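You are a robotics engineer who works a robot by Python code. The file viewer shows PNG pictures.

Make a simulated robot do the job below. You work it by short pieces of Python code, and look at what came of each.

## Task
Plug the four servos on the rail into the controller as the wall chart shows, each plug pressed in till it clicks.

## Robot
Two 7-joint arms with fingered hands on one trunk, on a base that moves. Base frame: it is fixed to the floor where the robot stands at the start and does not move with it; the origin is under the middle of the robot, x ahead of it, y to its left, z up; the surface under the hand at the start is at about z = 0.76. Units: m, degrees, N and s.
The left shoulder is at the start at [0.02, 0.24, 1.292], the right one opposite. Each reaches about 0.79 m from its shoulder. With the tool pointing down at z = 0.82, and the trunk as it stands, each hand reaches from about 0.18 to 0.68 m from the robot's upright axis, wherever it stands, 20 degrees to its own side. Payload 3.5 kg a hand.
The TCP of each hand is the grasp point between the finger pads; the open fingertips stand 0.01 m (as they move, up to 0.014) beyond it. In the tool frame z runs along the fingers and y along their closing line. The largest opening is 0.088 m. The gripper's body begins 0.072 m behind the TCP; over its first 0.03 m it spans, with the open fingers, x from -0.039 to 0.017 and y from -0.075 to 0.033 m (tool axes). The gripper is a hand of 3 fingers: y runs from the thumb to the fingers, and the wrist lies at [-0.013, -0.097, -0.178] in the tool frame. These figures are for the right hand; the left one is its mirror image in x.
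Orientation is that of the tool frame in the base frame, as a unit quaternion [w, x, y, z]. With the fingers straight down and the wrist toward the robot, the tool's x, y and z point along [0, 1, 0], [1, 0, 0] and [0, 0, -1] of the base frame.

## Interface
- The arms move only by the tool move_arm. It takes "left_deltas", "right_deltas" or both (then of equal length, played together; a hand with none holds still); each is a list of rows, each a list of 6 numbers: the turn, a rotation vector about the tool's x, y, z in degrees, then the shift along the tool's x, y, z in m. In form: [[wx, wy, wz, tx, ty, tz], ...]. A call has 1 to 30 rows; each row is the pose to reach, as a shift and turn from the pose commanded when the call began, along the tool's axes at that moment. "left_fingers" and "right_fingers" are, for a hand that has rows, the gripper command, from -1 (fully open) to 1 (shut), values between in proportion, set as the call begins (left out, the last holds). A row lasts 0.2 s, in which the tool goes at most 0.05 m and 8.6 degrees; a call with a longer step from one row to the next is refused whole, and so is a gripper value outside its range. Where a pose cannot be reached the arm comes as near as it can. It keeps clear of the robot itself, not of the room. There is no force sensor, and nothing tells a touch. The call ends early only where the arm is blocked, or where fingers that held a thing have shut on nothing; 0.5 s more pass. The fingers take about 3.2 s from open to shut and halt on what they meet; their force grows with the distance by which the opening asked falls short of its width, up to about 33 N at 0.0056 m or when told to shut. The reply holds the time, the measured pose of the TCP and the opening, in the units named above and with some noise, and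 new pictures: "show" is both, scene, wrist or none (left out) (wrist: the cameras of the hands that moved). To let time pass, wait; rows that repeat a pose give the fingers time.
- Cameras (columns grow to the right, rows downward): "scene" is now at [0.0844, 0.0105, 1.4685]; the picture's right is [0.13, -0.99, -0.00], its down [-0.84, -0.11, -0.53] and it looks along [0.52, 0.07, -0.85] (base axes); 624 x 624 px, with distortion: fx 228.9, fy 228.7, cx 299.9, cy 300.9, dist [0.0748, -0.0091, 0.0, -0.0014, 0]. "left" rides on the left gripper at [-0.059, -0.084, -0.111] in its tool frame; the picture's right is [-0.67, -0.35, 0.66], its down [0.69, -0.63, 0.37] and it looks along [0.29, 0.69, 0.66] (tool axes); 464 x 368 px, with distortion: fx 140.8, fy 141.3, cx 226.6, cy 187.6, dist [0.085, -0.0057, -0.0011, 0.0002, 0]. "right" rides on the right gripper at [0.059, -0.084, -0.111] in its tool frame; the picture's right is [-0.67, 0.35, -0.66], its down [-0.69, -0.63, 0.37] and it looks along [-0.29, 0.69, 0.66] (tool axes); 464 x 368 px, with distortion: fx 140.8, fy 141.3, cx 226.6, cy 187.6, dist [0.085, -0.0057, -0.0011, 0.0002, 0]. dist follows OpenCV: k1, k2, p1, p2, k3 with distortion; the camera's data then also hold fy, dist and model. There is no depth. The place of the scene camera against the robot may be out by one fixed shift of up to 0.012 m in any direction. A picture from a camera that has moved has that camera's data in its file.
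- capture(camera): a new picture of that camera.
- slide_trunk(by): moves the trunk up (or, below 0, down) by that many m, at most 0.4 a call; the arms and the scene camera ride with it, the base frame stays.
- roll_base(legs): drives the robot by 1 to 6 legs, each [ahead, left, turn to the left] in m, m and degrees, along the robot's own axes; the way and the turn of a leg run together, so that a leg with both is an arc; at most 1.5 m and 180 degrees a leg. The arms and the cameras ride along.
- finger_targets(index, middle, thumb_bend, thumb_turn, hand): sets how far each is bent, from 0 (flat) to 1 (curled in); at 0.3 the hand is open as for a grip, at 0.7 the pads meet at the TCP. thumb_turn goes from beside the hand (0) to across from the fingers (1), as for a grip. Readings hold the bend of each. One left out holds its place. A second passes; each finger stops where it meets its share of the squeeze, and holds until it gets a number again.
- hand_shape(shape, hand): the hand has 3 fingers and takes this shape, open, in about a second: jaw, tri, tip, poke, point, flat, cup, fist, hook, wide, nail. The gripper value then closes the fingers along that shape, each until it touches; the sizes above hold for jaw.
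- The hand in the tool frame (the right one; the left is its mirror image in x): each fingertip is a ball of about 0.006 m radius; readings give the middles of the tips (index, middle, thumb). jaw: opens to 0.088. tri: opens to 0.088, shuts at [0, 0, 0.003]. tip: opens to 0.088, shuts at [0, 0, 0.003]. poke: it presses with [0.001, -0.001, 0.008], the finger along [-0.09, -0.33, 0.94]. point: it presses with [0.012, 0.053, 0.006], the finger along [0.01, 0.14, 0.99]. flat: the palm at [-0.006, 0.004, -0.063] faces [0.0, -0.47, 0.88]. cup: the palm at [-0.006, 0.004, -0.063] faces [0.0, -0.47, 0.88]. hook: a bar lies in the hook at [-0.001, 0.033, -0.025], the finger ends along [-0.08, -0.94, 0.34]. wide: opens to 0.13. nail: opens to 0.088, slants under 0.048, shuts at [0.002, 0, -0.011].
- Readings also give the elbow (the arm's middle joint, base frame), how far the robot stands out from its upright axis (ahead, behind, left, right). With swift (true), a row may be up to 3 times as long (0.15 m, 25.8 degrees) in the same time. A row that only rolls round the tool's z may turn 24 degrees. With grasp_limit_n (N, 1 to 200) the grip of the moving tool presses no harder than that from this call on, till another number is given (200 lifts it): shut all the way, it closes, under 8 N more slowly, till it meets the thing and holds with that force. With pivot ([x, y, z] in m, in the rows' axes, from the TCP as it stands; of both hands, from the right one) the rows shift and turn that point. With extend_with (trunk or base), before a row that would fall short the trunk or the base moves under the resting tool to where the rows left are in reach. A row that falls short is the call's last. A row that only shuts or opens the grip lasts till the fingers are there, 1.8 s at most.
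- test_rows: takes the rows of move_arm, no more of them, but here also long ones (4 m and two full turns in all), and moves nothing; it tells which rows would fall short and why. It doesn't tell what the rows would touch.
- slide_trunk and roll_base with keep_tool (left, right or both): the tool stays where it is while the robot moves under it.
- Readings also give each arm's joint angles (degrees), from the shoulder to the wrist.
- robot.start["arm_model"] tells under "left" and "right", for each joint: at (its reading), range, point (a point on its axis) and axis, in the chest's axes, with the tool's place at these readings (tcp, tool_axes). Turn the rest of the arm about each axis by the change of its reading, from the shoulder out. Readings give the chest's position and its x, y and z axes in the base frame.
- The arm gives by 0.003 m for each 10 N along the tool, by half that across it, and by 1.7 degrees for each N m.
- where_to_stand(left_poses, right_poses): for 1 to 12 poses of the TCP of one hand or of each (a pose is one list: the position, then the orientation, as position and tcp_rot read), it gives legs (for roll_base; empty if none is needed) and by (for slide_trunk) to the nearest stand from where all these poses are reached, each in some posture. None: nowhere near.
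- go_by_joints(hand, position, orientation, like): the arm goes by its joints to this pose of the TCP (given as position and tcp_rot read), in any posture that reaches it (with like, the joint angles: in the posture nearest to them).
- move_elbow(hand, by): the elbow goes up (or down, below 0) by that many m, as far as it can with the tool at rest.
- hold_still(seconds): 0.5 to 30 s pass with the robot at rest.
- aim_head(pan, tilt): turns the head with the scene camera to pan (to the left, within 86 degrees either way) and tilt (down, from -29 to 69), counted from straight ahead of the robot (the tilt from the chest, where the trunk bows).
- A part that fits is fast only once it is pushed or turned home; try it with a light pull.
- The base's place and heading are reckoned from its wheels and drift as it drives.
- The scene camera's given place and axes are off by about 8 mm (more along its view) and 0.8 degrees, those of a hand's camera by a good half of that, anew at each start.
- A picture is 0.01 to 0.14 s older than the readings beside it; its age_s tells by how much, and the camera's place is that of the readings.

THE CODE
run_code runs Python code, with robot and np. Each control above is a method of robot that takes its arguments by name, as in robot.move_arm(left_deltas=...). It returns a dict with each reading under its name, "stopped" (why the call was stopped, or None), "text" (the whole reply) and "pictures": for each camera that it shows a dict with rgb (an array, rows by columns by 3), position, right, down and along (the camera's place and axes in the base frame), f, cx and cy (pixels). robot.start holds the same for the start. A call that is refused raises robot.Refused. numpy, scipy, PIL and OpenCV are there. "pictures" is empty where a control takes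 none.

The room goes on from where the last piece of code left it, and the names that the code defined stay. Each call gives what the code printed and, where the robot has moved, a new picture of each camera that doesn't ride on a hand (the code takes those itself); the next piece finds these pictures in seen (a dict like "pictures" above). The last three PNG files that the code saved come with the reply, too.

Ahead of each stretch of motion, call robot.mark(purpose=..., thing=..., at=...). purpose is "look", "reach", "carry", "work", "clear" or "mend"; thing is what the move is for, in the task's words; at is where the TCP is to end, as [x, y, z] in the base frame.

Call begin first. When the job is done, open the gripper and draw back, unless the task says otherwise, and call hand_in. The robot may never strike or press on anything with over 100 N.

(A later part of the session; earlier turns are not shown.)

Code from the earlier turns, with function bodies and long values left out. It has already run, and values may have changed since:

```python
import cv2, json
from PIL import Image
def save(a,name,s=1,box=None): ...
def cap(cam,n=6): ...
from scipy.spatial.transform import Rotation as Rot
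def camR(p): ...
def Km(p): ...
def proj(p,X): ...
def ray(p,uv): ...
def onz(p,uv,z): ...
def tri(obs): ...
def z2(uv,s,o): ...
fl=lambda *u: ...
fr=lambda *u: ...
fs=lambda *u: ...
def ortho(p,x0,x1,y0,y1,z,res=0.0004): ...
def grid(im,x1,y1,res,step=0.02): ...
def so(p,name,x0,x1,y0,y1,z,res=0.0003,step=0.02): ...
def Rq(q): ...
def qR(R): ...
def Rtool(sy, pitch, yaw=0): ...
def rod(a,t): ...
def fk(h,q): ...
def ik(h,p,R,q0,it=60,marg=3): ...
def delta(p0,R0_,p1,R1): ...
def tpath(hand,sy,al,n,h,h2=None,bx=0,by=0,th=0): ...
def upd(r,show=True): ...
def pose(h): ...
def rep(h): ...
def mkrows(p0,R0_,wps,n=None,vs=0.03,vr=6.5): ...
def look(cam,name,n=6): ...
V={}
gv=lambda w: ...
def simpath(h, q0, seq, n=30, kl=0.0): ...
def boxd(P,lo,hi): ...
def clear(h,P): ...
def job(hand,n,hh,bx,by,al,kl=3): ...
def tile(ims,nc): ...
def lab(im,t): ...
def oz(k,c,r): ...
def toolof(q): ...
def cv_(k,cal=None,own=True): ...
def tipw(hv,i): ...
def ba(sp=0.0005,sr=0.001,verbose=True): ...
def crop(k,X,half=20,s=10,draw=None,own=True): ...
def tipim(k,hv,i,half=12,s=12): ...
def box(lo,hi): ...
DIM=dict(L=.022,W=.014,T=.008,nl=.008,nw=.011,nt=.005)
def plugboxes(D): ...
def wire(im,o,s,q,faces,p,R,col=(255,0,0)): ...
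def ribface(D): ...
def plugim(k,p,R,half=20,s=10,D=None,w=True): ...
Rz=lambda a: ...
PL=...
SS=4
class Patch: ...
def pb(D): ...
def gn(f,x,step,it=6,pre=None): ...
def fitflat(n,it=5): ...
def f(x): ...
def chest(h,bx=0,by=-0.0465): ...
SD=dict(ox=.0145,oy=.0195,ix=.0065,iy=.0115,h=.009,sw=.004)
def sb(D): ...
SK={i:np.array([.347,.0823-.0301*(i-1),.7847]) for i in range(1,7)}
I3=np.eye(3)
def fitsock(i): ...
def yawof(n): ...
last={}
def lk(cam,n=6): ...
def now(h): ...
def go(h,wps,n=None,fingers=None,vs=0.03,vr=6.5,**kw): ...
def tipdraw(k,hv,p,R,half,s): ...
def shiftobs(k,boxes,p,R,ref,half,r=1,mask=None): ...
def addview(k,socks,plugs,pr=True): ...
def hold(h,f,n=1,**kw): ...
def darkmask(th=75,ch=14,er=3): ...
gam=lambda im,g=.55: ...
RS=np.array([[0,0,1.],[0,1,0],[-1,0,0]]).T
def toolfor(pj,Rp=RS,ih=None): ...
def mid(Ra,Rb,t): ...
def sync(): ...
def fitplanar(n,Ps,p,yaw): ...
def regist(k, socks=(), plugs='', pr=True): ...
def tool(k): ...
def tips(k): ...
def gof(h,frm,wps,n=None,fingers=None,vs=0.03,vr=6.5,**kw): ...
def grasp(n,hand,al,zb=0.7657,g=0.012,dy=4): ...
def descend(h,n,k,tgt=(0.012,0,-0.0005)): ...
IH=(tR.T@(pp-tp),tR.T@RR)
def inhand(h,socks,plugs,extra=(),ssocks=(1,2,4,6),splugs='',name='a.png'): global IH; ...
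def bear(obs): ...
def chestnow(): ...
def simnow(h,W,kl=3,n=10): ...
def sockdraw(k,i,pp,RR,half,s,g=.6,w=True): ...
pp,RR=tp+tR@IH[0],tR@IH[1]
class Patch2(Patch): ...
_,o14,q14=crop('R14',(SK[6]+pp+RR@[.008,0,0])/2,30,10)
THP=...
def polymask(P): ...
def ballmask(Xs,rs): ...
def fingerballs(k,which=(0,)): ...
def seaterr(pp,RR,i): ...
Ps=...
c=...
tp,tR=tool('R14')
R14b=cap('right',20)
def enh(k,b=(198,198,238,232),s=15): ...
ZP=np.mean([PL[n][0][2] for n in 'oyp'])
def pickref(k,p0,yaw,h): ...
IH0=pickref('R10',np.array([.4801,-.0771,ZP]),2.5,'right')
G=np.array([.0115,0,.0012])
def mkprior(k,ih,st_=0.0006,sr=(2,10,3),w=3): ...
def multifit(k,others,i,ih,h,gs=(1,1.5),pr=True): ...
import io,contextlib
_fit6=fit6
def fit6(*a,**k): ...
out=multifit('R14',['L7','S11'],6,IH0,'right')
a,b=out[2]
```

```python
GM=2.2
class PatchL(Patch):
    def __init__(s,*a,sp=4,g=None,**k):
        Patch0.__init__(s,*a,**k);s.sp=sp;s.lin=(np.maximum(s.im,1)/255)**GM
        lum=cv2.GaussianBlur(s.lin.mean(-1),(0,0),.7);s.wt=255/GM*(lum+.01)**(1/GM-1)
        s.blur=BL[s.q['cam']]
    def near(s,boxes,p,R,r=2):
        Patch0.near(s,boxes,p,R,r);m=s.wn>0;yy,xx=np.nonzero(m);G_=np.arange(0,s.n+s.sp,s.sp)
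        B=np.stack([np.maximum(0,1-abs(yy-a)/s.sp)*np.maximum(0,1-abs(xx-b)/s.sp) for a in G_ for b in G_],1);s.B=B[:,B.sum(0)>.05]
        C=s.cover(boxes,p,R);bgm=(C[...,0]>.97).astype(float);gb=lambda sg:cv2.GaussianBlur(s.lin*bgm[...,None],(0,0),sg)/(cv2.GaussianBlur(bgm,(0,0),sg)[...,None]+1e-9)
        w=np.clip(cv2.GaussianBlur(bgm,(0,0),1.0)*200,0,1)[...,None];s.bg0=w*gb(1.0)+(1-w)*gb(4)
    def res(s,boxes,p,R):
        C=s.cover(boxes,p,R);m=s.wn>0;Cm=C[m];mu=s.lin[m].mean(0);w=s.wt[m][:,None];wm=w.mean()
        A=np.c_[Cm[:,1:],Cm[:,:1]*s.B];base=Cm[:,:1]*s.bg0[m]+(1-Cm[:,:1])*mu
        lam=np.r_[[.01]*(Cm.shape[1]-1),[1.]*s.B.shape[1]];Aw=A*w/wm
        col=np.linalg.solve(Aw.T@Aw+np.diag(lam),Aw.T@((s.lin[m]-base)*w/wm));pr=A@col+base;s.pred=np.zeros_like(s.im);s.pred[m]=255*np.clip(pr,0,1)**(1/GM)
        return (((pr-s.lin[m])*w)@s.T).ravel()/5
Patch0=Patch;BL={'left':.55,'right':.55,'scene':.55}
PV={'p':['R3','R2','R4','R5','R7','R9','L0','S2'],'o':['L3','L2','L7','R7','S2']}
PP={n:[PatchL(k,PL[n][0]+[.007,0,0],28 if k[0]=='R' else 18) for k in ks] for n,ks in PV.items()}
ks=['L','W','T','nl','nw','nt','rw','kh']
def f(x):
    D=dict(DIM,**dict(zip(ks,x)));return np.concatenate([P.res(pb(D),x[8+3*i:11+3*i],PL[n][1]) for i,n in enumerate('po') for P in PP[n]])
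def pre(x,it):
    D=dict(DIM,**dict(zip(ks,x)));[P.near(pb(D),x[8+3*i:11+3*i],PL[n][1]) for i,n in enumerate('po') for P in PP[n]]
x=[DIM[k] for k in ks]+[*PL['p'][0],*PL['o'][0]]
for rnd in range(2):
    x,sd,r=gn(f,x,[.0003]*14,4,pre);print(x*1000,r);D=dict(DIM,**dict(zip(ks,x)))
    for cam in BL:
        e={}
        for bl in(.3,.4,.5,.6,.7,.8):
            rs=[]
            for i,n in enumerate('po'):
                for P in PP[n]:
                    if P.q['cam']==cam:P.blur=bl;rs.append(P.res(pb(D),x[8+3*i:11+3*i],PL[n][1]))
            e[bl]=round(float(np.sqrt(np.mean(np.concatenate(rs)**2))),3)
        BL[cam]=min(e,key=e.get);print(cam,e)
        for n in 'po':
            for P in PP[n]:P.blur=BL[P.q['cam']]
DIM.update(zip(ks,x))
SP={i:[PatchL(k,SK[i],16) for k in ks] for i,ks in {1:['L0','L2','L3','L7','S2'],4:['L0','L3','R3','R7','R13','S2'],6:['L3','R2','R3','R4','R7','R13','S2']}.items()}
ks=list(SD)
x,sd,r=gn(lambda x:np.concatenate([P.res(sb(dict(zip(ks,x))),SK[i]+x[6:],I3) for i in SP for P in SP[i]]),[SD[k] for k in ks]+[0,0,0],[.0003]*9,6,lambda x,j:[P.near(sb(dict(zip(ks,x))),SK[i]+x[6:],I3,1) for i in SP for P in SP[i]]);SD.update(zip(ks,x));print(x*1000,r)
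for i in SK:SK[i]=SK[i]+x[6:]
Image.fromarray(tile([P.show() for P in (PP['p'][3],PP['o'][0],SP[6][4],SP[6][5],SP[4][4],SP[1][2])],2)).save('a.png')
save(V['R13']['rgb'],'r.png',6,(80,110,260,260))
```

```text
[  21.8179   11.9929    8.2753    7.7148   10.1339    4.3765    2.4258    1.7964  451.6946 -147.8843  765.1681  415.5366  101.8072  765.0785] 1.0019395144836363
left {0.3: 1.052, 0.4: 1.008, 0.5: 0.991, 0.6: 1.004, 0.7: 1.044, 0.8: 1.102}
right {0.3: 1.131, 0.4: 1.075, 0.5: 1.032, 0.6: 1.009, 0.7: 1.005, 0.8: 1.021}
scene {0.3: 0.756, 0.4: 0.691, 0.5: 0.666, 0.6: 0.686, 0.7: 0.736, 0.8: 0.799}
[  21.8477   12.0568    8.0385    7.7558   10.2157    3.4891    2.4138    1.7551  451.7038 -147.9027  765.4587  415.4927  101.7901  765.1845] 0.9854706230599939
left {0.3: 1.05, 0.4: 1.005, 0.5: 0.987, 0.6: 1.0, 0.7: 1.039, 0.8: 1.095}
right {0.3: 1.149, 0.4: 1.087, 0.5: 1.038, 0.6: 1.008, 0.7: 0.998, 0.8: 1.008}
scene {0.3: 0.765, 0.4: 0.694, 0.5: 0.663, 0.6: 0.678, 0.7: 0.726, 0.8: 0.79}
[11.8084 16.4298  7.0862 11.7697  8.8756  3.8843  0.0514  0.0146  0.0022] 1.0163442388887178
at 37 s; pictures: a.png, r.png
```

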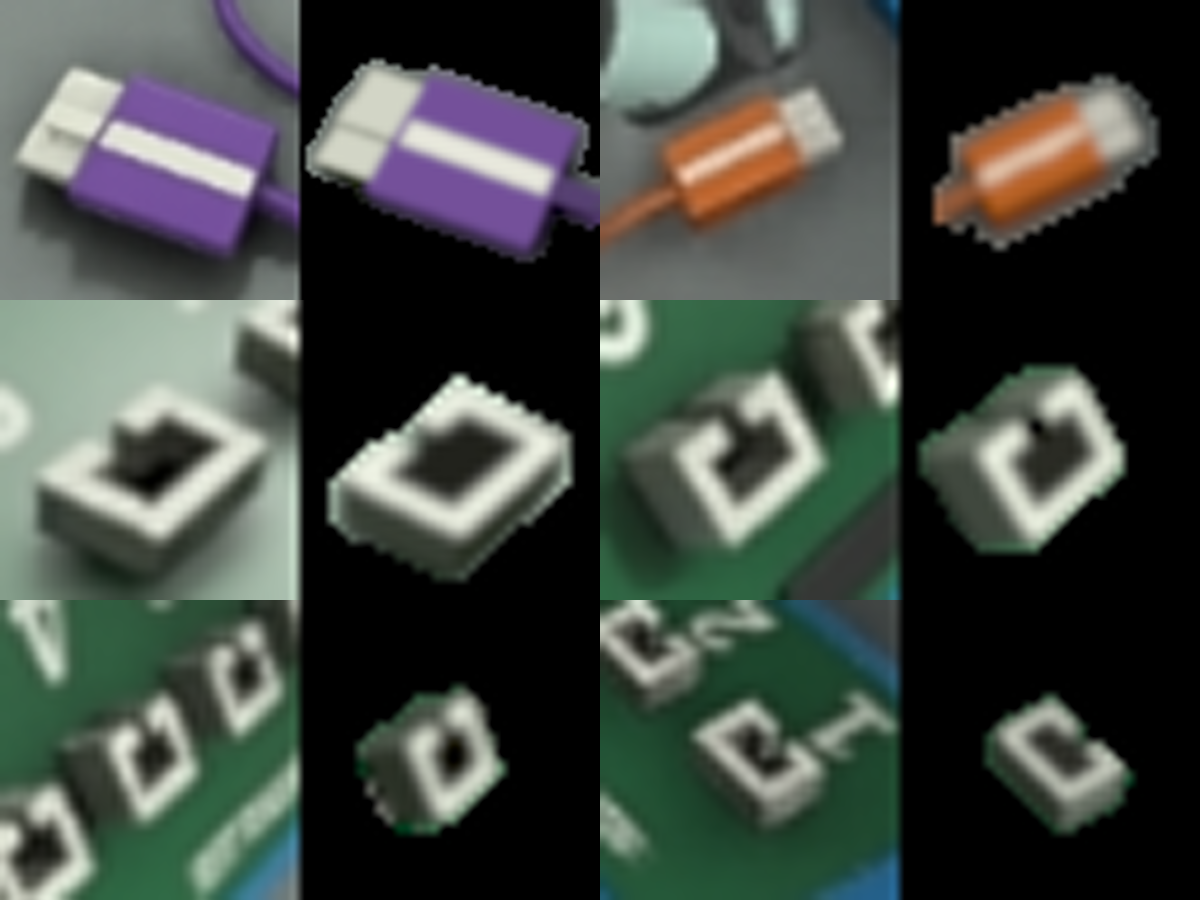

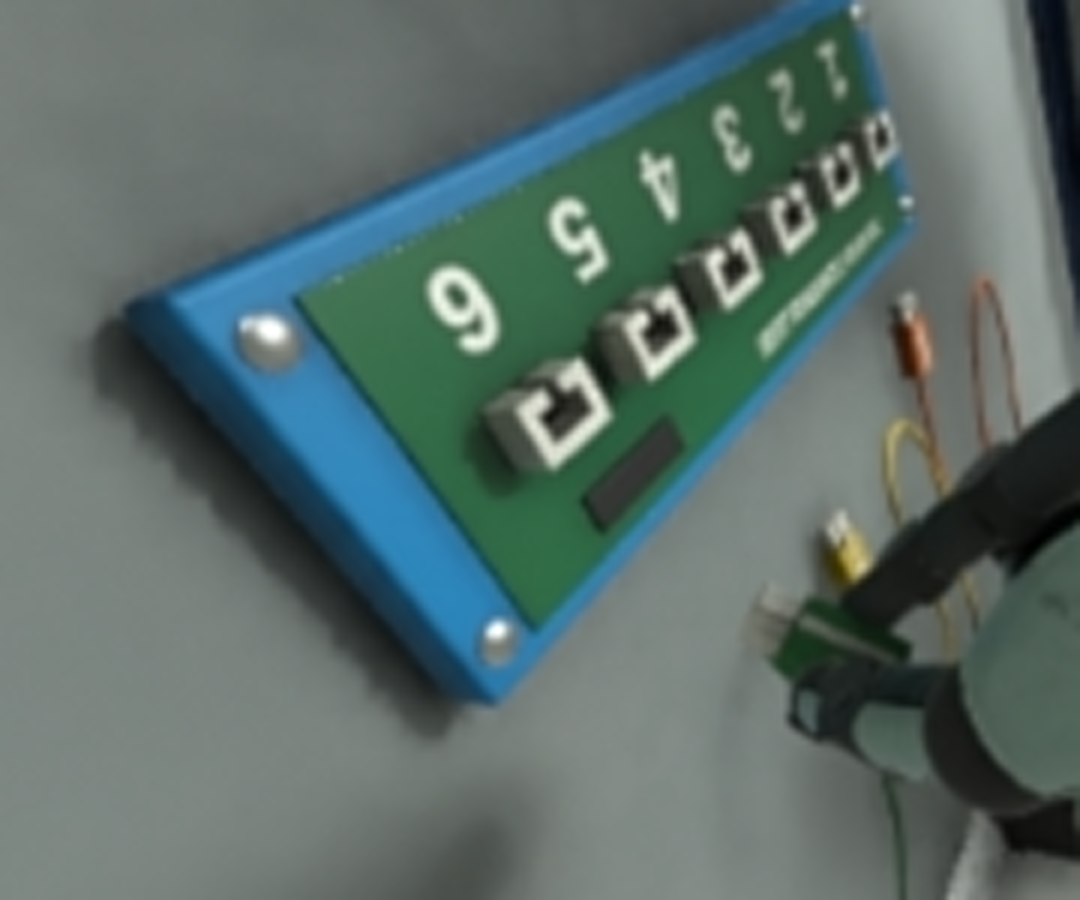

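```python
DIM.update(L=.0219,W=.012,T=.008,nl=.0078,nw=.0101,nt=.0047,rw=.0024,kh=.0015);BL['right']=.65
def pickref(k,p0,yaw,h):
    P=[PatchL(k,p0+[.007,0,0],22,mask=polymask(THP[h]))]
    x,sd,r=gn(lambda x:np.concatenate([Q.res(pb(DIM),np.r_[x[:2],ZP],Rz(x[2])) for Q in P]),[*p0[:2],yaw],[.0003]*2+[1.5],12,lambda x,i:[Q.near(pb(DIM),np.r_[x[:2],ZP],Rz(x[2]),2) for Q in P])
    a,b=np.r_[x[:2],ZP],Rz(x[2]);tp,tR=tool(k);print('pick',x,r,[b.T@(t-a) for t in tips(k)]);return tR.T@(a-tp),tR.T@b
def multifit(k,others,i,ih,h,sr=(2,10,3)):
    tp,tR=tool(k);p0,R0_=tp+tR@ih[0],tR@ih[1];c=p0+R0_@[.007,0,0];print('unchanged grip:',*seaterr(p0,R0_,i));out=[]
    Ps=[PatchL(k,c,22,mask=polymask(THP[h]))]+[PatchL(e,c,16 if e[0]!='S' else 9,mask=fingerballs(k,(0,) if e[0]!='S' else (0,2)),sp=3) for e in others]
    for m in range(1,len(Ps)+1):
        a,b=fit6(Ps[:m],p0,R0_,14,prior=mkprior(k,ih,sr=sr));print(m,*seaterr(a,b,i));out.append((a,b))
    return out
IH0=pickref('R10',np.array([.4801,-.0775,ZP]),3,'right')
out=multifit('R14',['L7','S11'],6,IH0,'right')
a,b=out[2]
Image.fromarray(tile([sockdraw(e,6,a,b,h_,s,w=w) for e,h_,s,w in(('R14',30,10,1),('L7',15,20,1))],2)).save('a.png')
```

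```text
pick [ 0.4798 -0.0775  2.5628] 1.3615262848638932 [array([0.012 , 0.0106, 0.0029]), array([ 0.0108, -0.0096,  0.0025])]
unchanged grip: nose tip mm [-1.38 -0.39 11.14] junction [-1.98 -1.08 19.09] rot [ 5.  -4.2 -1.7]
1 nose tip mm [-2.12  0.13 10.67] junction [-2.54 -0.54 18.63] rot [ 4.9 -2.9 -3. ]
2 nose tip mm [-1.81  0.25 10.54] junction [-2.08 -0.28 18.52] rot [ 3.8 -1.8 -2.4]
3 nose tip mm [-1.85  0.23 10.55] junction [-2.08 -0.29 18.53] rot [ 3.7 -1.6 -2.7]
at 37 s; pictures: a.png
```

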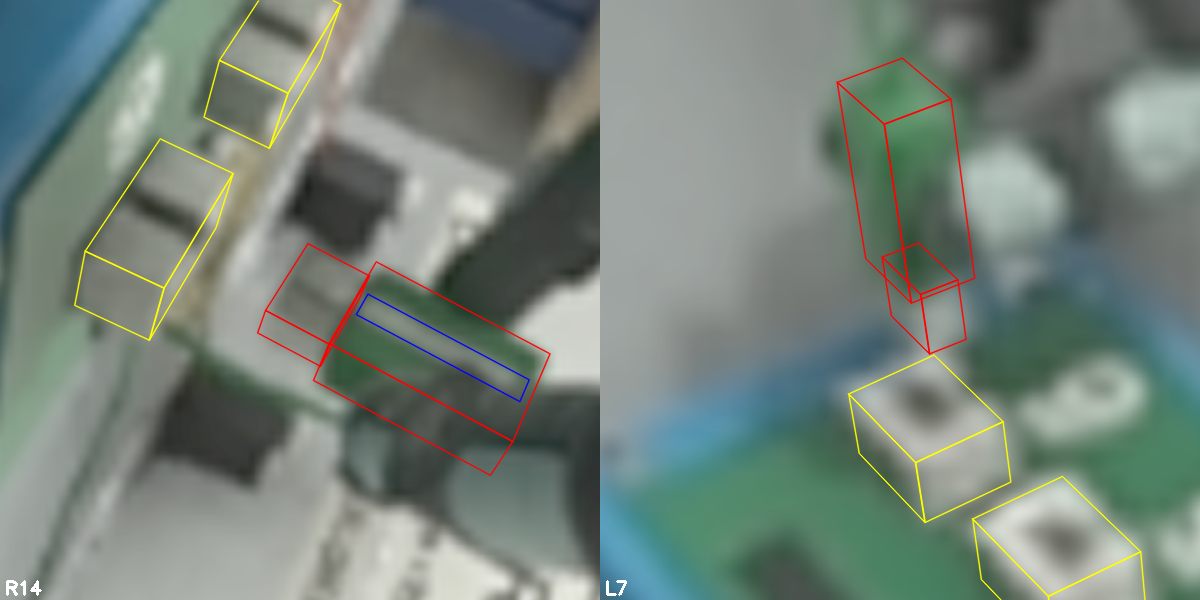

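```python
def shiftobs(k,boxes,p,R,ref,half,r=1,mask=None):
    X=p+R@ref;P=PatchL(k,X,half,mask=mask);d=X-P.c;dist=np.linalg.norm(d);d/=dist;a=np.cross(d,[0,0,1]);a/=np.linalg.norm(a);B=np.array([a,np.cross(d,a)]).T
    x,sd,e=gn(lambda x:P.res(boxes,p+B@x,R),[0,0],[dist/P.q['f']*.2]*2,7,lambda x,i:P.near(boxes,p+B@x,R,r))
    return proj(P.q,X+B@x),e,proj(P.q,X+B@x)-proj(P.q,X)
def plugto(h,k,a,b,targets,Rt=RS,**kw):
    tp,tR=tool(k);ih=(tR.T@(a-tp),tR.T@b)
    return gof(h,(tp,tR),[toolfor(t,Rt,ih) for t in targets],**kw),ih
robot.mark(purpose='work',thing='plug of the elbow servo into channel 6',at=[float(v) for v in toolfor(SK[6],RS,IH0)[0]])
r,IH=plugto('right','R14',a,b,[SK[6]+[0,0,.0078+.0025]],n=3)
def survey(h,i,ih,own,oth,sc,sr=(2,4,3)):
    o='left' if h=='right' else 'right'
    k=lk(h,12);e=lk(o,12);s_=lk('scene');regist(k,*own);regist(s_,*sc)
    if oth:regist(e,*oth)
    out=multifit(k,([e] if oth else [])+[s_],i,ih,h,sr);a,b=out[-1]
    Image.fromarray(tile([sockdraw(v,i,a,b,h_,s,w=w) for w in(1,0) for v,h_,s in((k,28,8),(e,16,14),(s_,16,14))],3)).save('a.png')
    return k,a,b
k,a,b=survey('right',6,IH,((4,5,6),'p'),((1,2,4,5),'o'),((1,2,4),'oyp'))
```

```text
right 3 rows; at [ 0.3421 -0.0654  0.8092] err mm [-0.6907  0.8899  0.3725] deg [ 0.2755 -0.1099 -0.3096]
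right position=[0.3421, -0.064, 0.808] tcp_rot=[0.529, -0.006, 0.849, 0.003] finger_gap=0.006 bend=[0.67, 1.0, 0.65, 1.0] fingertips=[[0.0008, 0.0082, 0.0041], [-0.0069, -0.0018, -0.0497], [0.0019, -0.0122, 0.0031]] joint angles=[-10.2, 17.0, -42.6, 121.0, 6.6, -32.8, -61.5] elbow=[-0.0243, -0.3599, 0.8917] chest [0.0043, -0.0455, 1.1798] t 37.6
R15 reg [ 1.3032  0.2768 -0.443   1.0603  1.0528  0.3653] res [ 0.2  0.2  2.4  0.6 -1.4  0.1 -0.4 -1.1]
S12 reg [-0.0261 -0.1136  0.1765 -0.4735 -0.4337  0.0283] res [-0.   0.7 -0.8  0.7 -0.1  0.2  0.5 -0.5  0.5 -0.8  0.1 -0.7]
L8 reg [ 0.1852  0.2926  0.613  -0.2787  0.0116 -0.0456] res [ 0.7  0.4  0.4 -0.1 -0.1  0.2 -0.8 -1.3 -0.5  0.1]
unchanged grip: nose tip mm [0.6  1.31 2.18] junction [ 0.59  1.27 10.18] rot [ 0.3 -0.  -0.3]
1 nose tip mm [0.27 0.53 2.3 ] junction [ 0.33  0.63 10.3 ] rot [-0.7  0.4 -2.4]
2 nose tip mm [0.74 0.76 2.27] junction [ 0.65  0.8  10.27] rot [-0.2 -0.6 -2.2]
3 nose tip mm [0.8  0.78 2.29] junction [ 0.67  0.8  10.29] rot [-0.1 -0.9 -2.3]
at 38 s; pictures: scene, a.png
```

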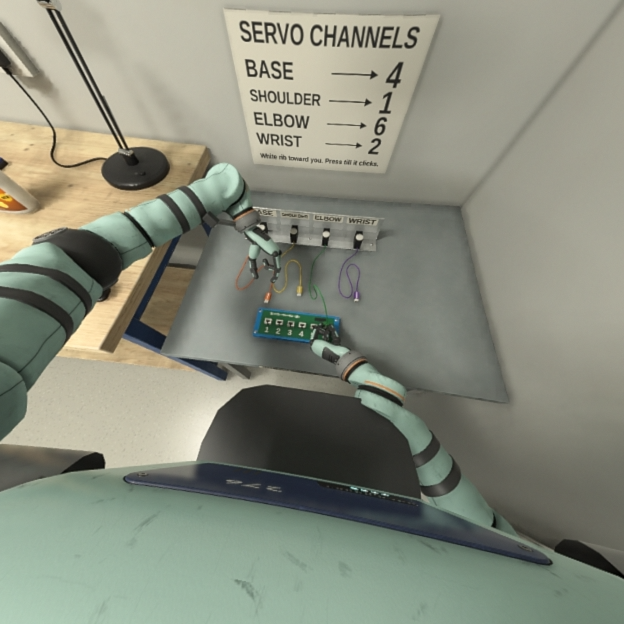

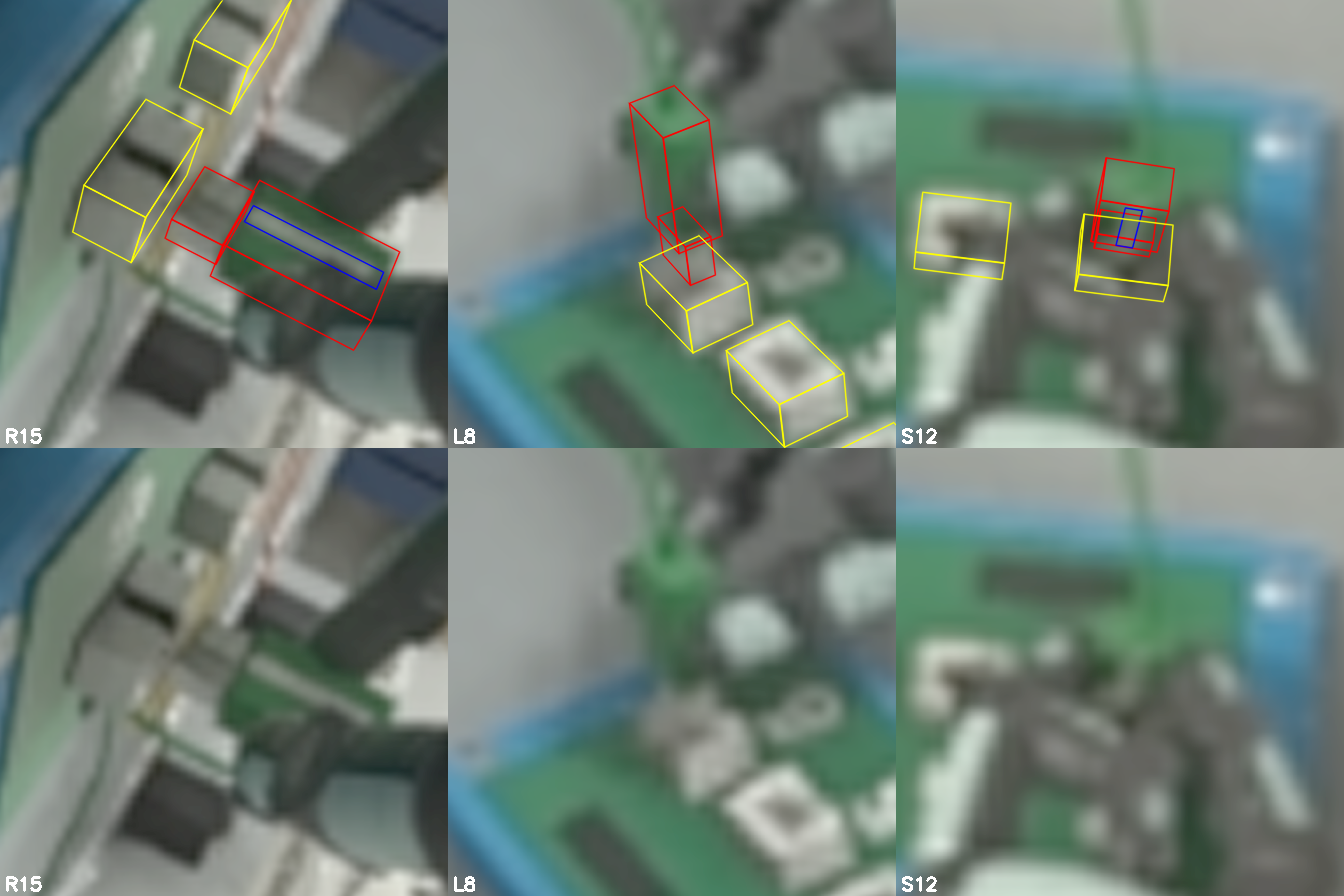

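```python
Rt=Rz(-1)@RS
r,IH=plugto('right',k,a,b,[SK[6]+[.0001,.0001,.0078+.0012],SK[6]+[.0001,.0001,.0078-.003]],Rt,n=4)
k,a,b=survey('right',6,IH,((4,5,6),'p'),((1,2,4,5),'o'),((1,2,4),'oyp'))
```

```text
right 4 rows; at [ 0.3417 -0.0657  0.803 ] err mm [-1.2801  0.2412 -0.2574] deg [-0.2591  0.0151 -0.0695]
right position=[0.3411, -0.0653, 0.8035] tcp_rot=[0.522, -0.016, 0.853, 0.007] finger_gap=0.0061 bend=[0.67, 1.0, 0.65, 1.0] fingertips=[[0.0008, 0.0082, 0.0041], [-0.0069, -0.0018, -0.0497], [0.001, -0.0119, 0.003]] joint angles=[-8.8, 18.6, -43.0, 120.5, 8.5, -32.8, -61.1] elbow=[-0.0165, -0.3641, 0.8906] chest [0.0037, -0.0454, 1.1798] t 38.9
R16 reg [ 1.3813 -0.0113  0.3963  0.0757 -0.3655  0.5389] res [-0.4 -1.8  3.5  1.  -1.4  0.7  0.3 -0.3]
S13 reg [-0.0159 -0.0863  0.0927 -0.3232 -0.2485 -0.1981] res [ 0.1  0.3 -0.7  0.4 -0.3  0.2  0.4 -0.6  0.7 -0.1  0.  -0.4]
L9 reg [ 0.1054  0.2474  0.5935 -0.3079  0.0287 -0.2496] res [ 1.6  0.3  0.   0.1  0.2  0.2 -0.6 -1.8 -0.7  0. ]
unchanged grip: nose tip mm [ 0.15  0.29 -3.  ] junction [0.15 0.33 5.  ] rot [-0.3 -0.  -1. ]
1 nose tip mm [ 0.15 -1.02 -1.61] junction [-0.24 -0.45  6.36] rot [-4.1 -2.8  0.8]
2 nose tip mm [ 1.01 -0.4  -1.67] junction [0.65 0.18 6.3 ] rot [-4.2 -2.6  1.8]
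3 nose tip mm [ 0.8  -0.53 -1.68] junction [0.48 0.07 6.29] rot [-4.3 -2.3  1.6]
at 39 s; pictures: scene, a.png
```

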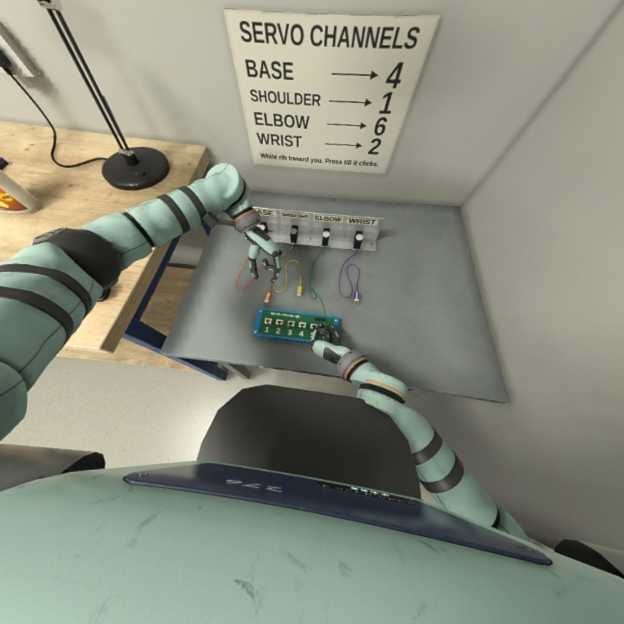

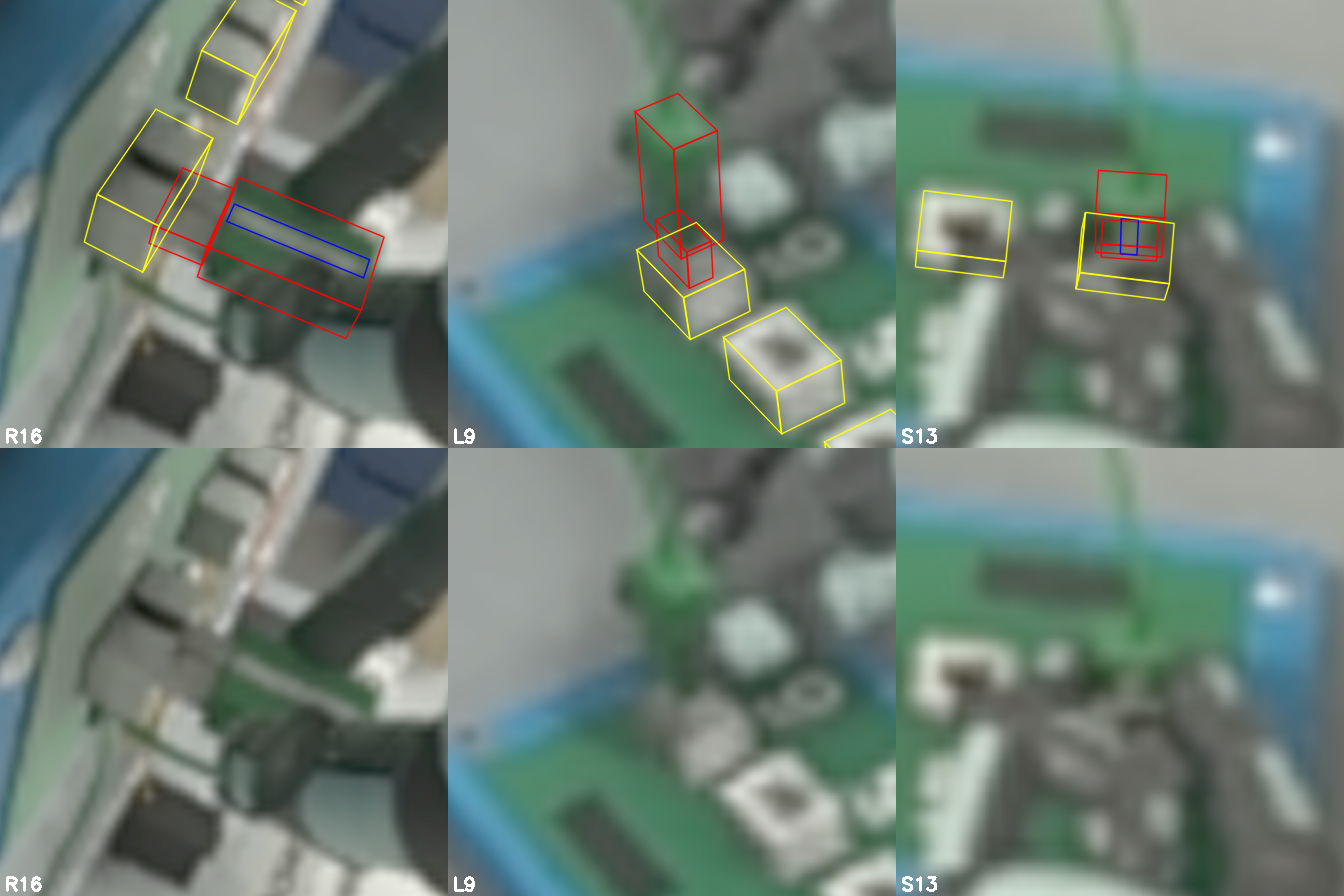

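```python
def enh(k,b=(186,190,240,234),s=12,lo=15,hi=160):
    a=V[k]['rgb'][b[1]:b[3],b[0]:b[2]].astype(np.float32);a=cv2.resize(a,None,fx=s,fy=s,interpolation=cv2.INTER_LANCZOS4)
    a=np.log(np.clip(a,4,255));a=(a-np.log(lo))/(np.log(hi)-np.log(lo));im=(np.clip(a,0,1)*255).astype(np.uint8)
    for x in range(0,im.shape[1],5*s):
        for y in range(0,im.shape[0],5*s): cv2.circle(im,(x,y),1,(255,0,0),-1)
    return lab(im,k)
c=np.round(proj(cv_('L9'),SK[6]+[0,0,.012])).astype(int);bl=(c[0]-13,c[1]-11,c[0]+14,c[1]+11)
Image.fromarray(tile([enh('R15'),enh('R16'),enh('L8',bl,24,30,200),enh('L9',bl,24,30,200)],2)).save('a.png')
```

```text
at 39 s; pictures: a.png
```

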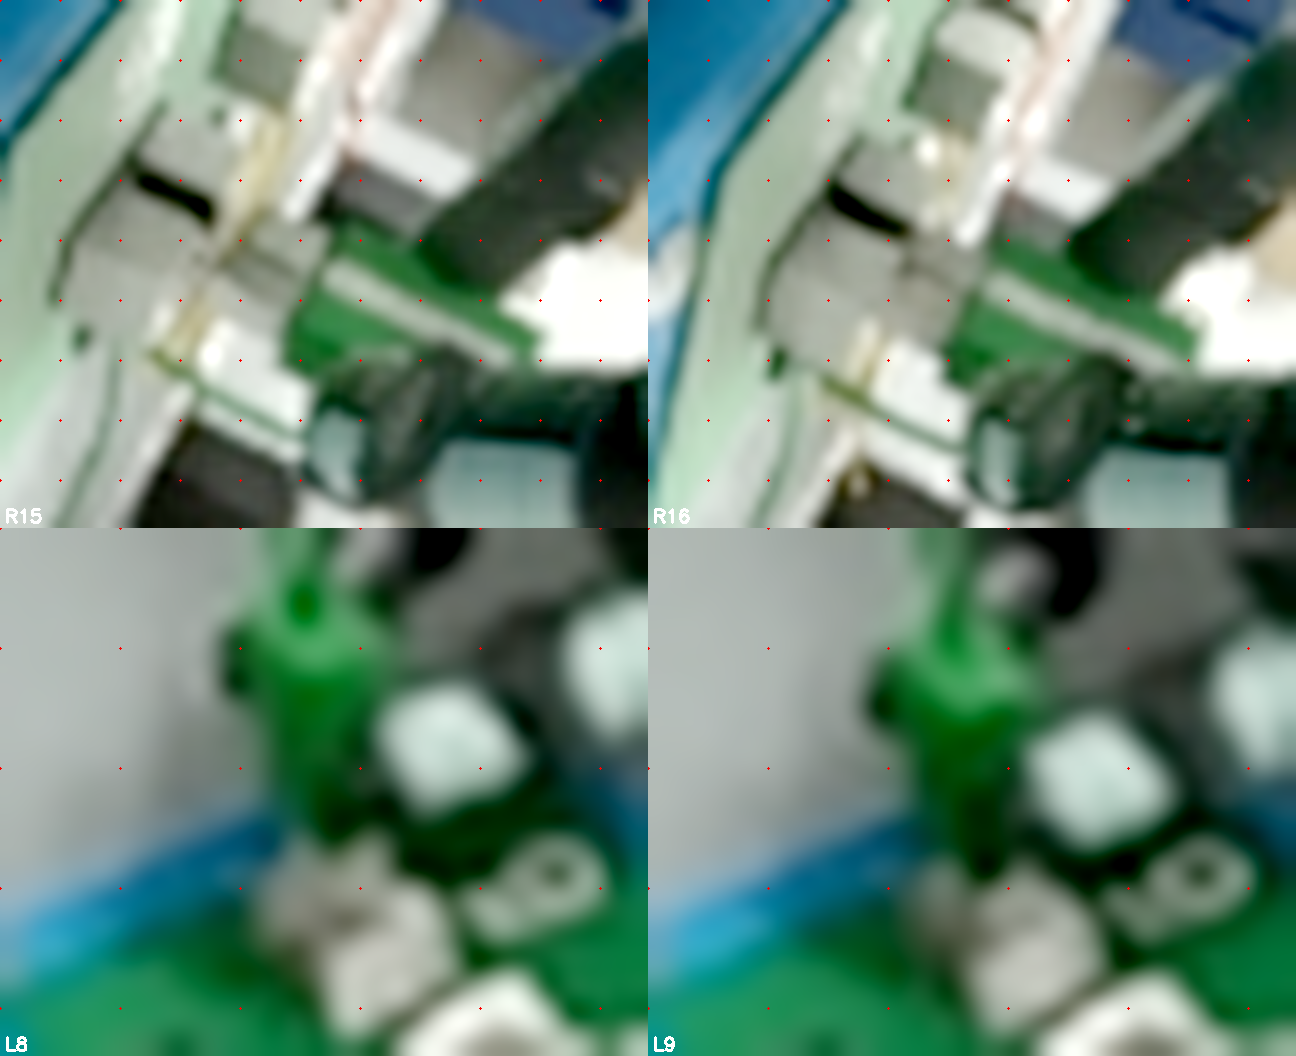

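```python
def nudge(h,d,n=3,**kw):
    p,R=now(h);return gof(h,(p,R),[(p+np.array(d),R)],n=n,**kw)
tp,tR=tool(k);IH=(tR.T@(a-tp),tR.T@b)
nudge('right',[0,0,-.0035])
k,a,b=survey('right',6,IH,((4,5,6),'p'),((1,2,4,5),'o'),((1,2,4),'oyp'))
Image.fromarray(tile([enh('R16'),enh(k)],2)).save('b.png')
```

```text
right 3 rows; at [ 0.342  -0.0662  0.8022] err mm [ 0.2034 -0.5607  2.6894] deg [ 0.1629 -0.2047 -0.0722]
right position=[0.3425, -0.0648, 0.8016] tcp_rot=[0.524, -0.015, 0.852, 0.008] finger_gap=0.0052 bend=[0.66, 1.0, 0.65, 1.0] fingertips=[[0.0008, 0.0082, 0.0041], [-0.0069, -0.0018, -0.0497], [0.0007, -0.0108, 0.0023]] joint angles=[-8.7, 18.6, -43.0, 120.1, 8.4, -32.3, -61.2] elbow=[-0.0172, -0.3659, 0.8896] chest [0.0034, -0.0455, 1.1799] t 39.8
R17 reg [ 1.5166  0.8671 -0.5576 -0.1376 -0.0167  0.7473] res [-0.6 -0.3  2.5  1.2 -5.4 -0.2  0.4 -0.3]
S14 reg [-0.0806 -0.1183  0.2193 -0.3833 -0.3934 -0.2076] res [-0.4  0.7 -0.5  0.7 -0.2  0.7  0.6 -1.1  0.9 -1.   0.1 -0.5]
L10 reg [ 0.1546  0.3062  0.5868 -0.2508  0.0146 -0.0446] res [ 1.5  0.5  0.1 -0.1 -0.1  0.2 -0.9 -1.1 -0.5  0. ]
unchanged grip: nose tip mm [ 1.19 -0.13 -3.5 ] junction [0.84 0.44 4.47] rot [-4.2 -2.5  1.5]
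1 nose tip mm [ 0.32 -0.86 -2.98] junction [-0.1  -0.09  4.97] rot [-5.6 -3.   1.6]
2 nose tip mm [-0.29 -1.23 -2.77] junction [-0.23 -0.15  5.16] rot [-7.8  0.5  1. ]
3 nose tip mm [-0.77 -1.73 -2.62] junction [-0.58 -0.49  5.28] rot [-9.   1.4  0.4]
at 40 s; pictures: scene, a.png, b.png
```

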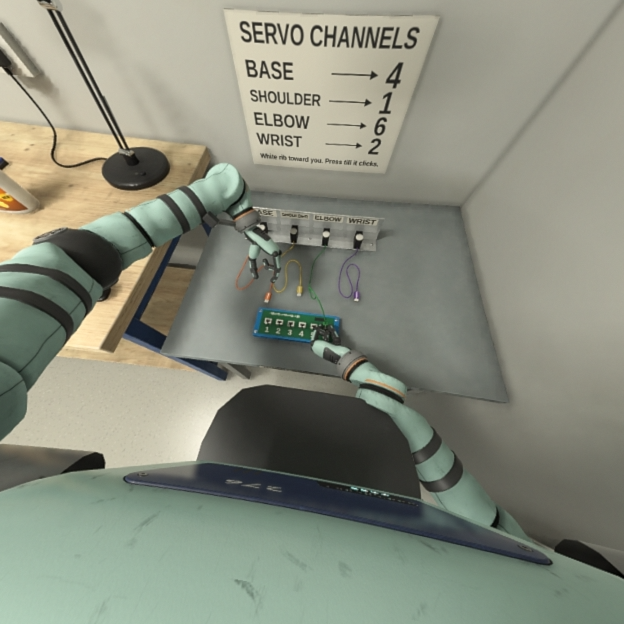

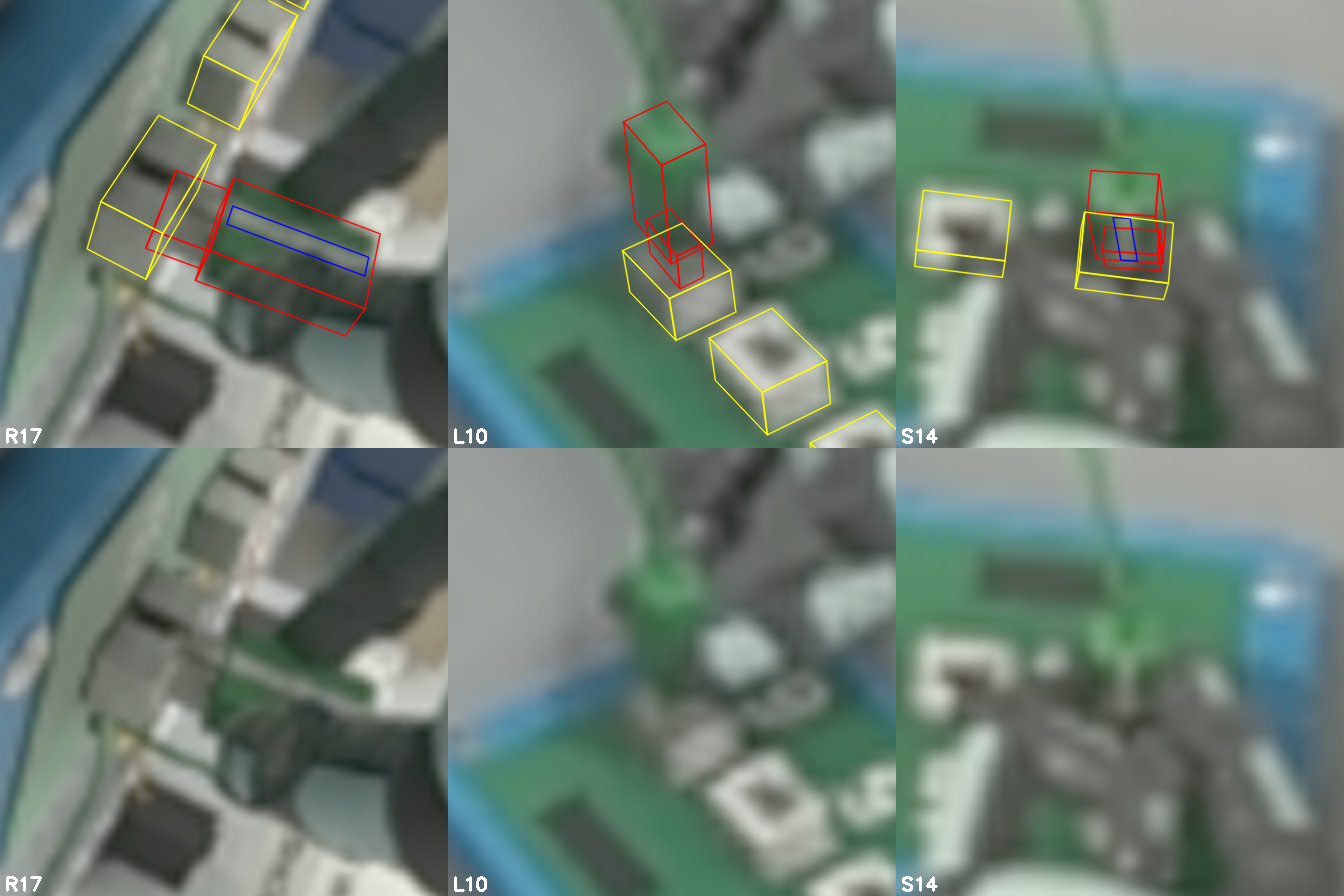

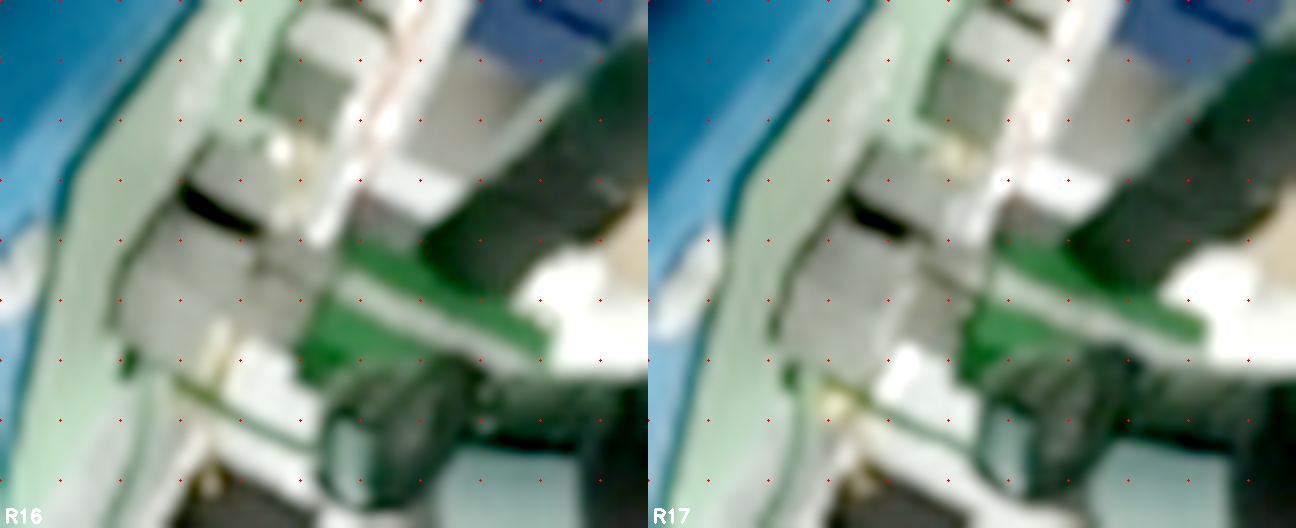

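```python
a,b=multifit(k,[last['left']],6,IH,'right',(2,4,3))[-1]
tp,tR=tool(k);IH=(tR.T@(a-tp),tR.T@b)
def press(h,d,rv=(0,0,0),n=3,**kw):
    p,R=now(h);D=Rot.from_rotvec(np.radians(rv)).as_matrix();c=p+R@[0,0,.003]
    return gof(h,(p,R),[(c+np.array(d)+D@(p-c),D@R)],n=n,**kw)
press('right',[0,-.0018,-.003],(4,0,0))
k0=k;k,a,b=survey('right',6,IH,((4,5,6),'p'),((1,2,4,5),'o'),((1,2,4),'oyp'))
Image.fromarray(tile([enh(k0),enh(k)],2)).save('b.png')
```

```text
unchanged grip: nose tip mm [ 1.19 -0.13 -3.5 ] junction [0.84 0.44 4.47] rot [-4.2 -2.5  1.5]
1 nose tip mm [-0.27 -1.16 -3.02] junction [-0.58 -0.35  4.93] rot [-5.8 -2.2  1. ]
2 nose tip mm [-1.12 -1.6  -2.88] junction [-0.88 -0.47  5.04] rot [-8.2  1.8  1.2]
right 3 rows; at [ 0.3411 -0.0659  0.7985] err mm [-0.8153  2.2324 -0.6776] deg [0.0272 0.1201 0.1522]
right position=[0.3425, -0.0657, 0.7998] tcp_rot=[0.522, 0.003, 0.852, 0.038] finger_gap=0.0055 bend=[0.66, 1.0, 0.65, 1.0] fingertips=[[0.0008, 0.0082, 0.0041], [-0.0069, -0.0018, -0.0497], [-0.0002, -0.0116, 0.0015]] joint angles=[-8.6, 20.2, -42.8, 118.7, 9.3, -26.3, -60.9] elbow=[-0.0151, -0.3707, 0.8936] chest [0.0028, -0.0459, 1.1807] t 40.9
R18 reg [ 2.4427 -0.8134  0.6317  1.4769  0.0547 -0.1734] res [ 6.8  0.8  0.6 -0.5 -4.2  0.8 -0.2 -0.3]
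S15 reg [-0.0093 -0.0538  0.1546 -0.3035 -0.3191 -0.1539] res [-0.3  0.5 -0.7  0.4 -0.2  0.   0.6 -0.7  0.6  0.   0.2 -0.6]
L11 reg [ 0.1096  0.3052  0.5956 -0.2223  0.0481 -0.0716] res [ 1.4  0.3  0.2 -0.2  0.   0.3 -1.  -1.2 -0.5  0.1]
unchanged grip: nose tip mm [-0.96 -1.6  -5.51] junction [-0.71 -1.03  2.46] rot [-4.   1.9  1.3]
1 nose tip mm [-0.11 -1.09 -4.86] junction [-0.07 -0.72  3.13] rot [-2.6  0.3 -0.6]
2 nose tip mm [-0.78 -1.67 -4.83] junction [-0.56 -1.1   3.15] rot [-4.1  1.6 -1. ]
3 nose tip mm [-1.02 -1.84 -4.73] junction [-0.67 -1.18  3.23] rot [-4.8  2.5 -1.2]
at 41 s; pictures: scene, a.png, b.png
```

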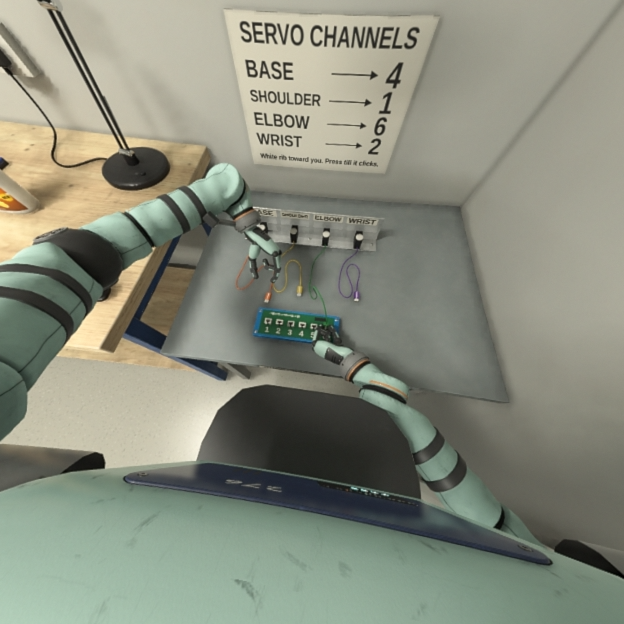

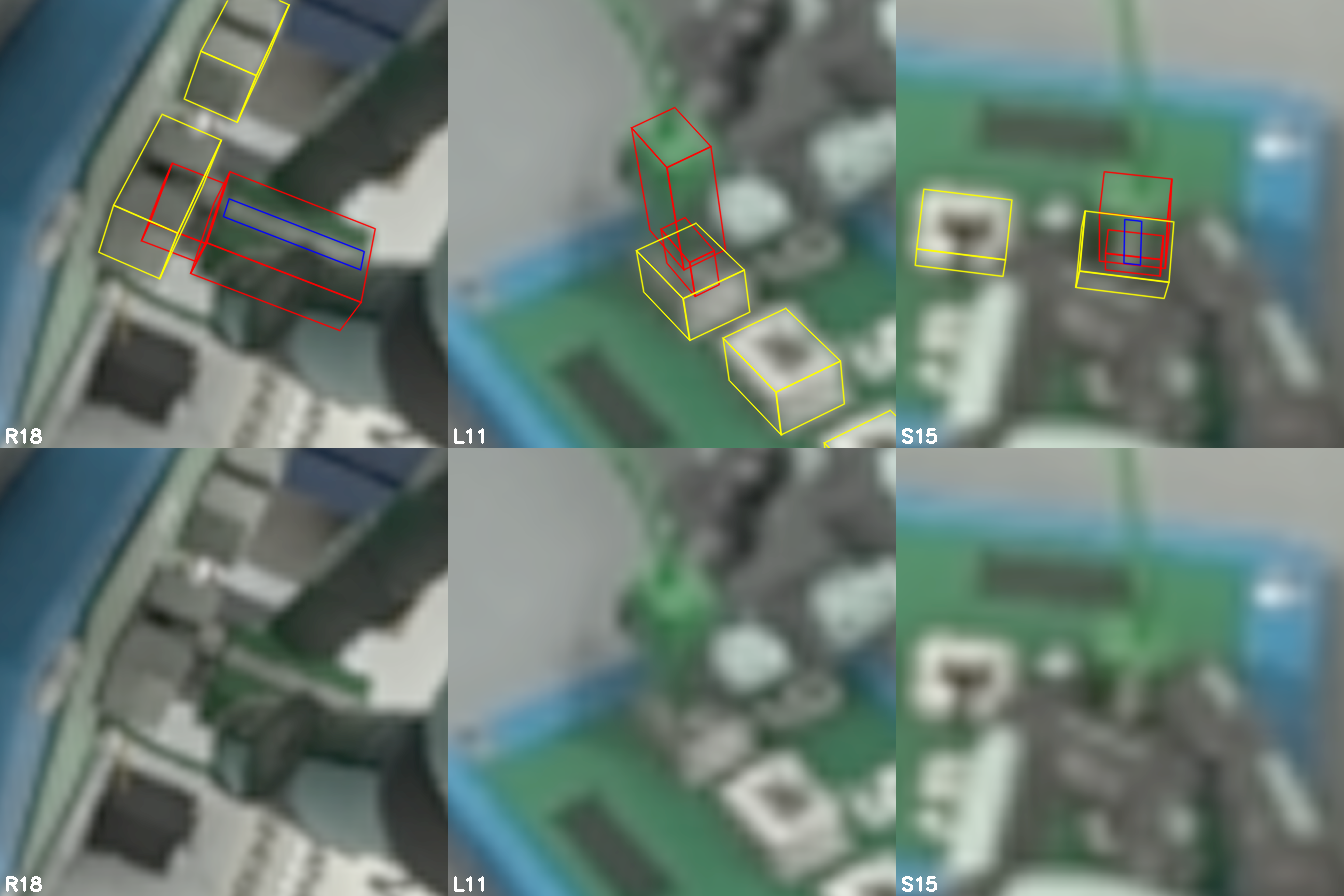

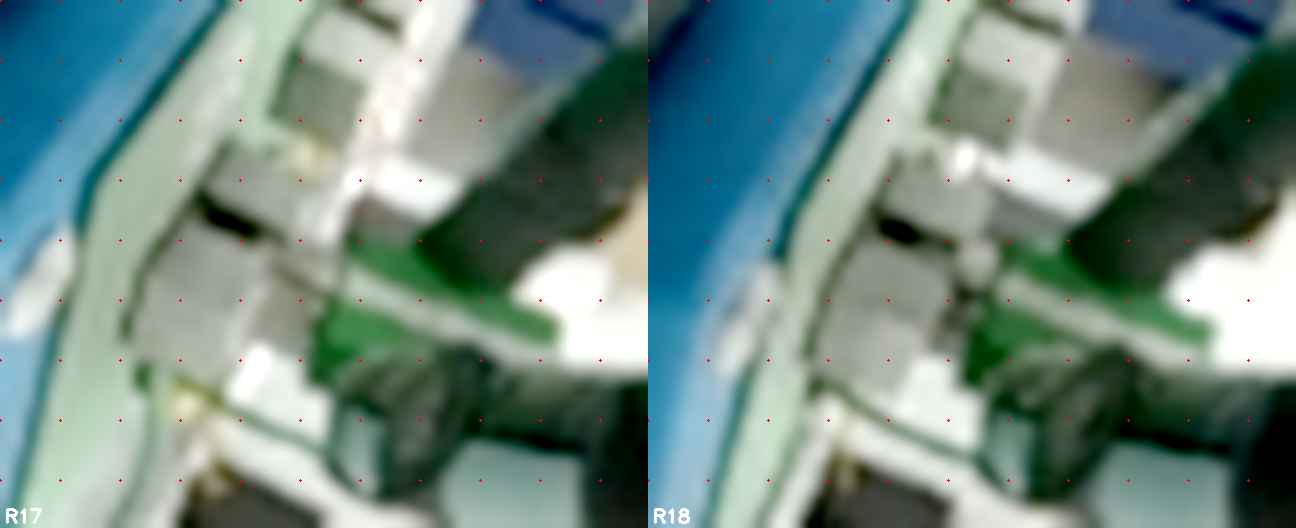

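```python
tp,tR=tool(k);IH=(tR.T@(a-tp),tR.T@b)
press('right',[0,0,-.0045])
k0=k;k,a,b=survey('right',6,IH,((4,5,6),''),((1,2,4,5),'o'),((1,2,4),'oyp'))
Image.fromarray(tile([enh(k0),enh(k)],2)).save('b.png')
```

```text
right 3 rows; at [ 0.3419 -0.0673  0.7947] err mm [ 0.7198 -1.43    0.6241] deg [-0.1319 -0.1057 -0.023 ]
right position=[0.3409, -0.0666, 0.7946] tcp_rot=[0.523, 0.004, 0.852, 0.039] finger_gap=0.0057 bend=[0.66, 1.0, 0.65, 1.0] fingertips=[[0.0008, 0.0082, 0.0041], [-0.0069, -0.0018, -0.0497], [0.0017, -0.0112, 0.0021]] joint angles=[-8.6, 20.3, -42.9, 117.9, 8.9, -25.2, -61.1] elbow=[-0.0168, -0.3724, 0.8918] chest [0.0026, -0.0459, 1.1807] t 41.7
R19 reg [ 0.115  -1.2068  0.0512  0.157  -0.0284 -0.182 ] res [-0.  -0.6  5.6  0.5 -2.   0.3]
S16 reg [-0.0365 -0.0949  0.1744 -0.4278 -0.3512 -0.0431] res [ 0.1  0.5 -0.9  0.6 -0.3  0.2  0.2 -0.5  0.8 -0.3  0.2 -0.7]
L12 reg [ 0.0952  0.2992  0.5796 -0.2497  0.0582 -0.1311] res [ 1.2  0.5  0.1 -0.2  0.2  0.3 -0.9 -1.3 -0.5  0.1]
unchanged grip: nose tip mm [-2.59 -3.73 -9.28] junction [-2.26 -3.03 -1.31] rot [-5.   2.4 -1.2]
1 nose tip mm [-2.43 -3.19 -8.8 ] junction [-2.11 -2.74 -0.82] rot [-3.3  2.3 -1.5]
2 nose tip mm [-3.93 -3.98 -8.86] junction [-3.16 -3.29 -0.93] rot [-5.   5.5 -0.9]
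3 nose tip mm [-3.54 -3.83 -8.79] junction [-2.81 -3.13 -0.86] rot [-5.1  5.2 -1. ]
at 42 s; pictures: scene, a.png, b.png
```

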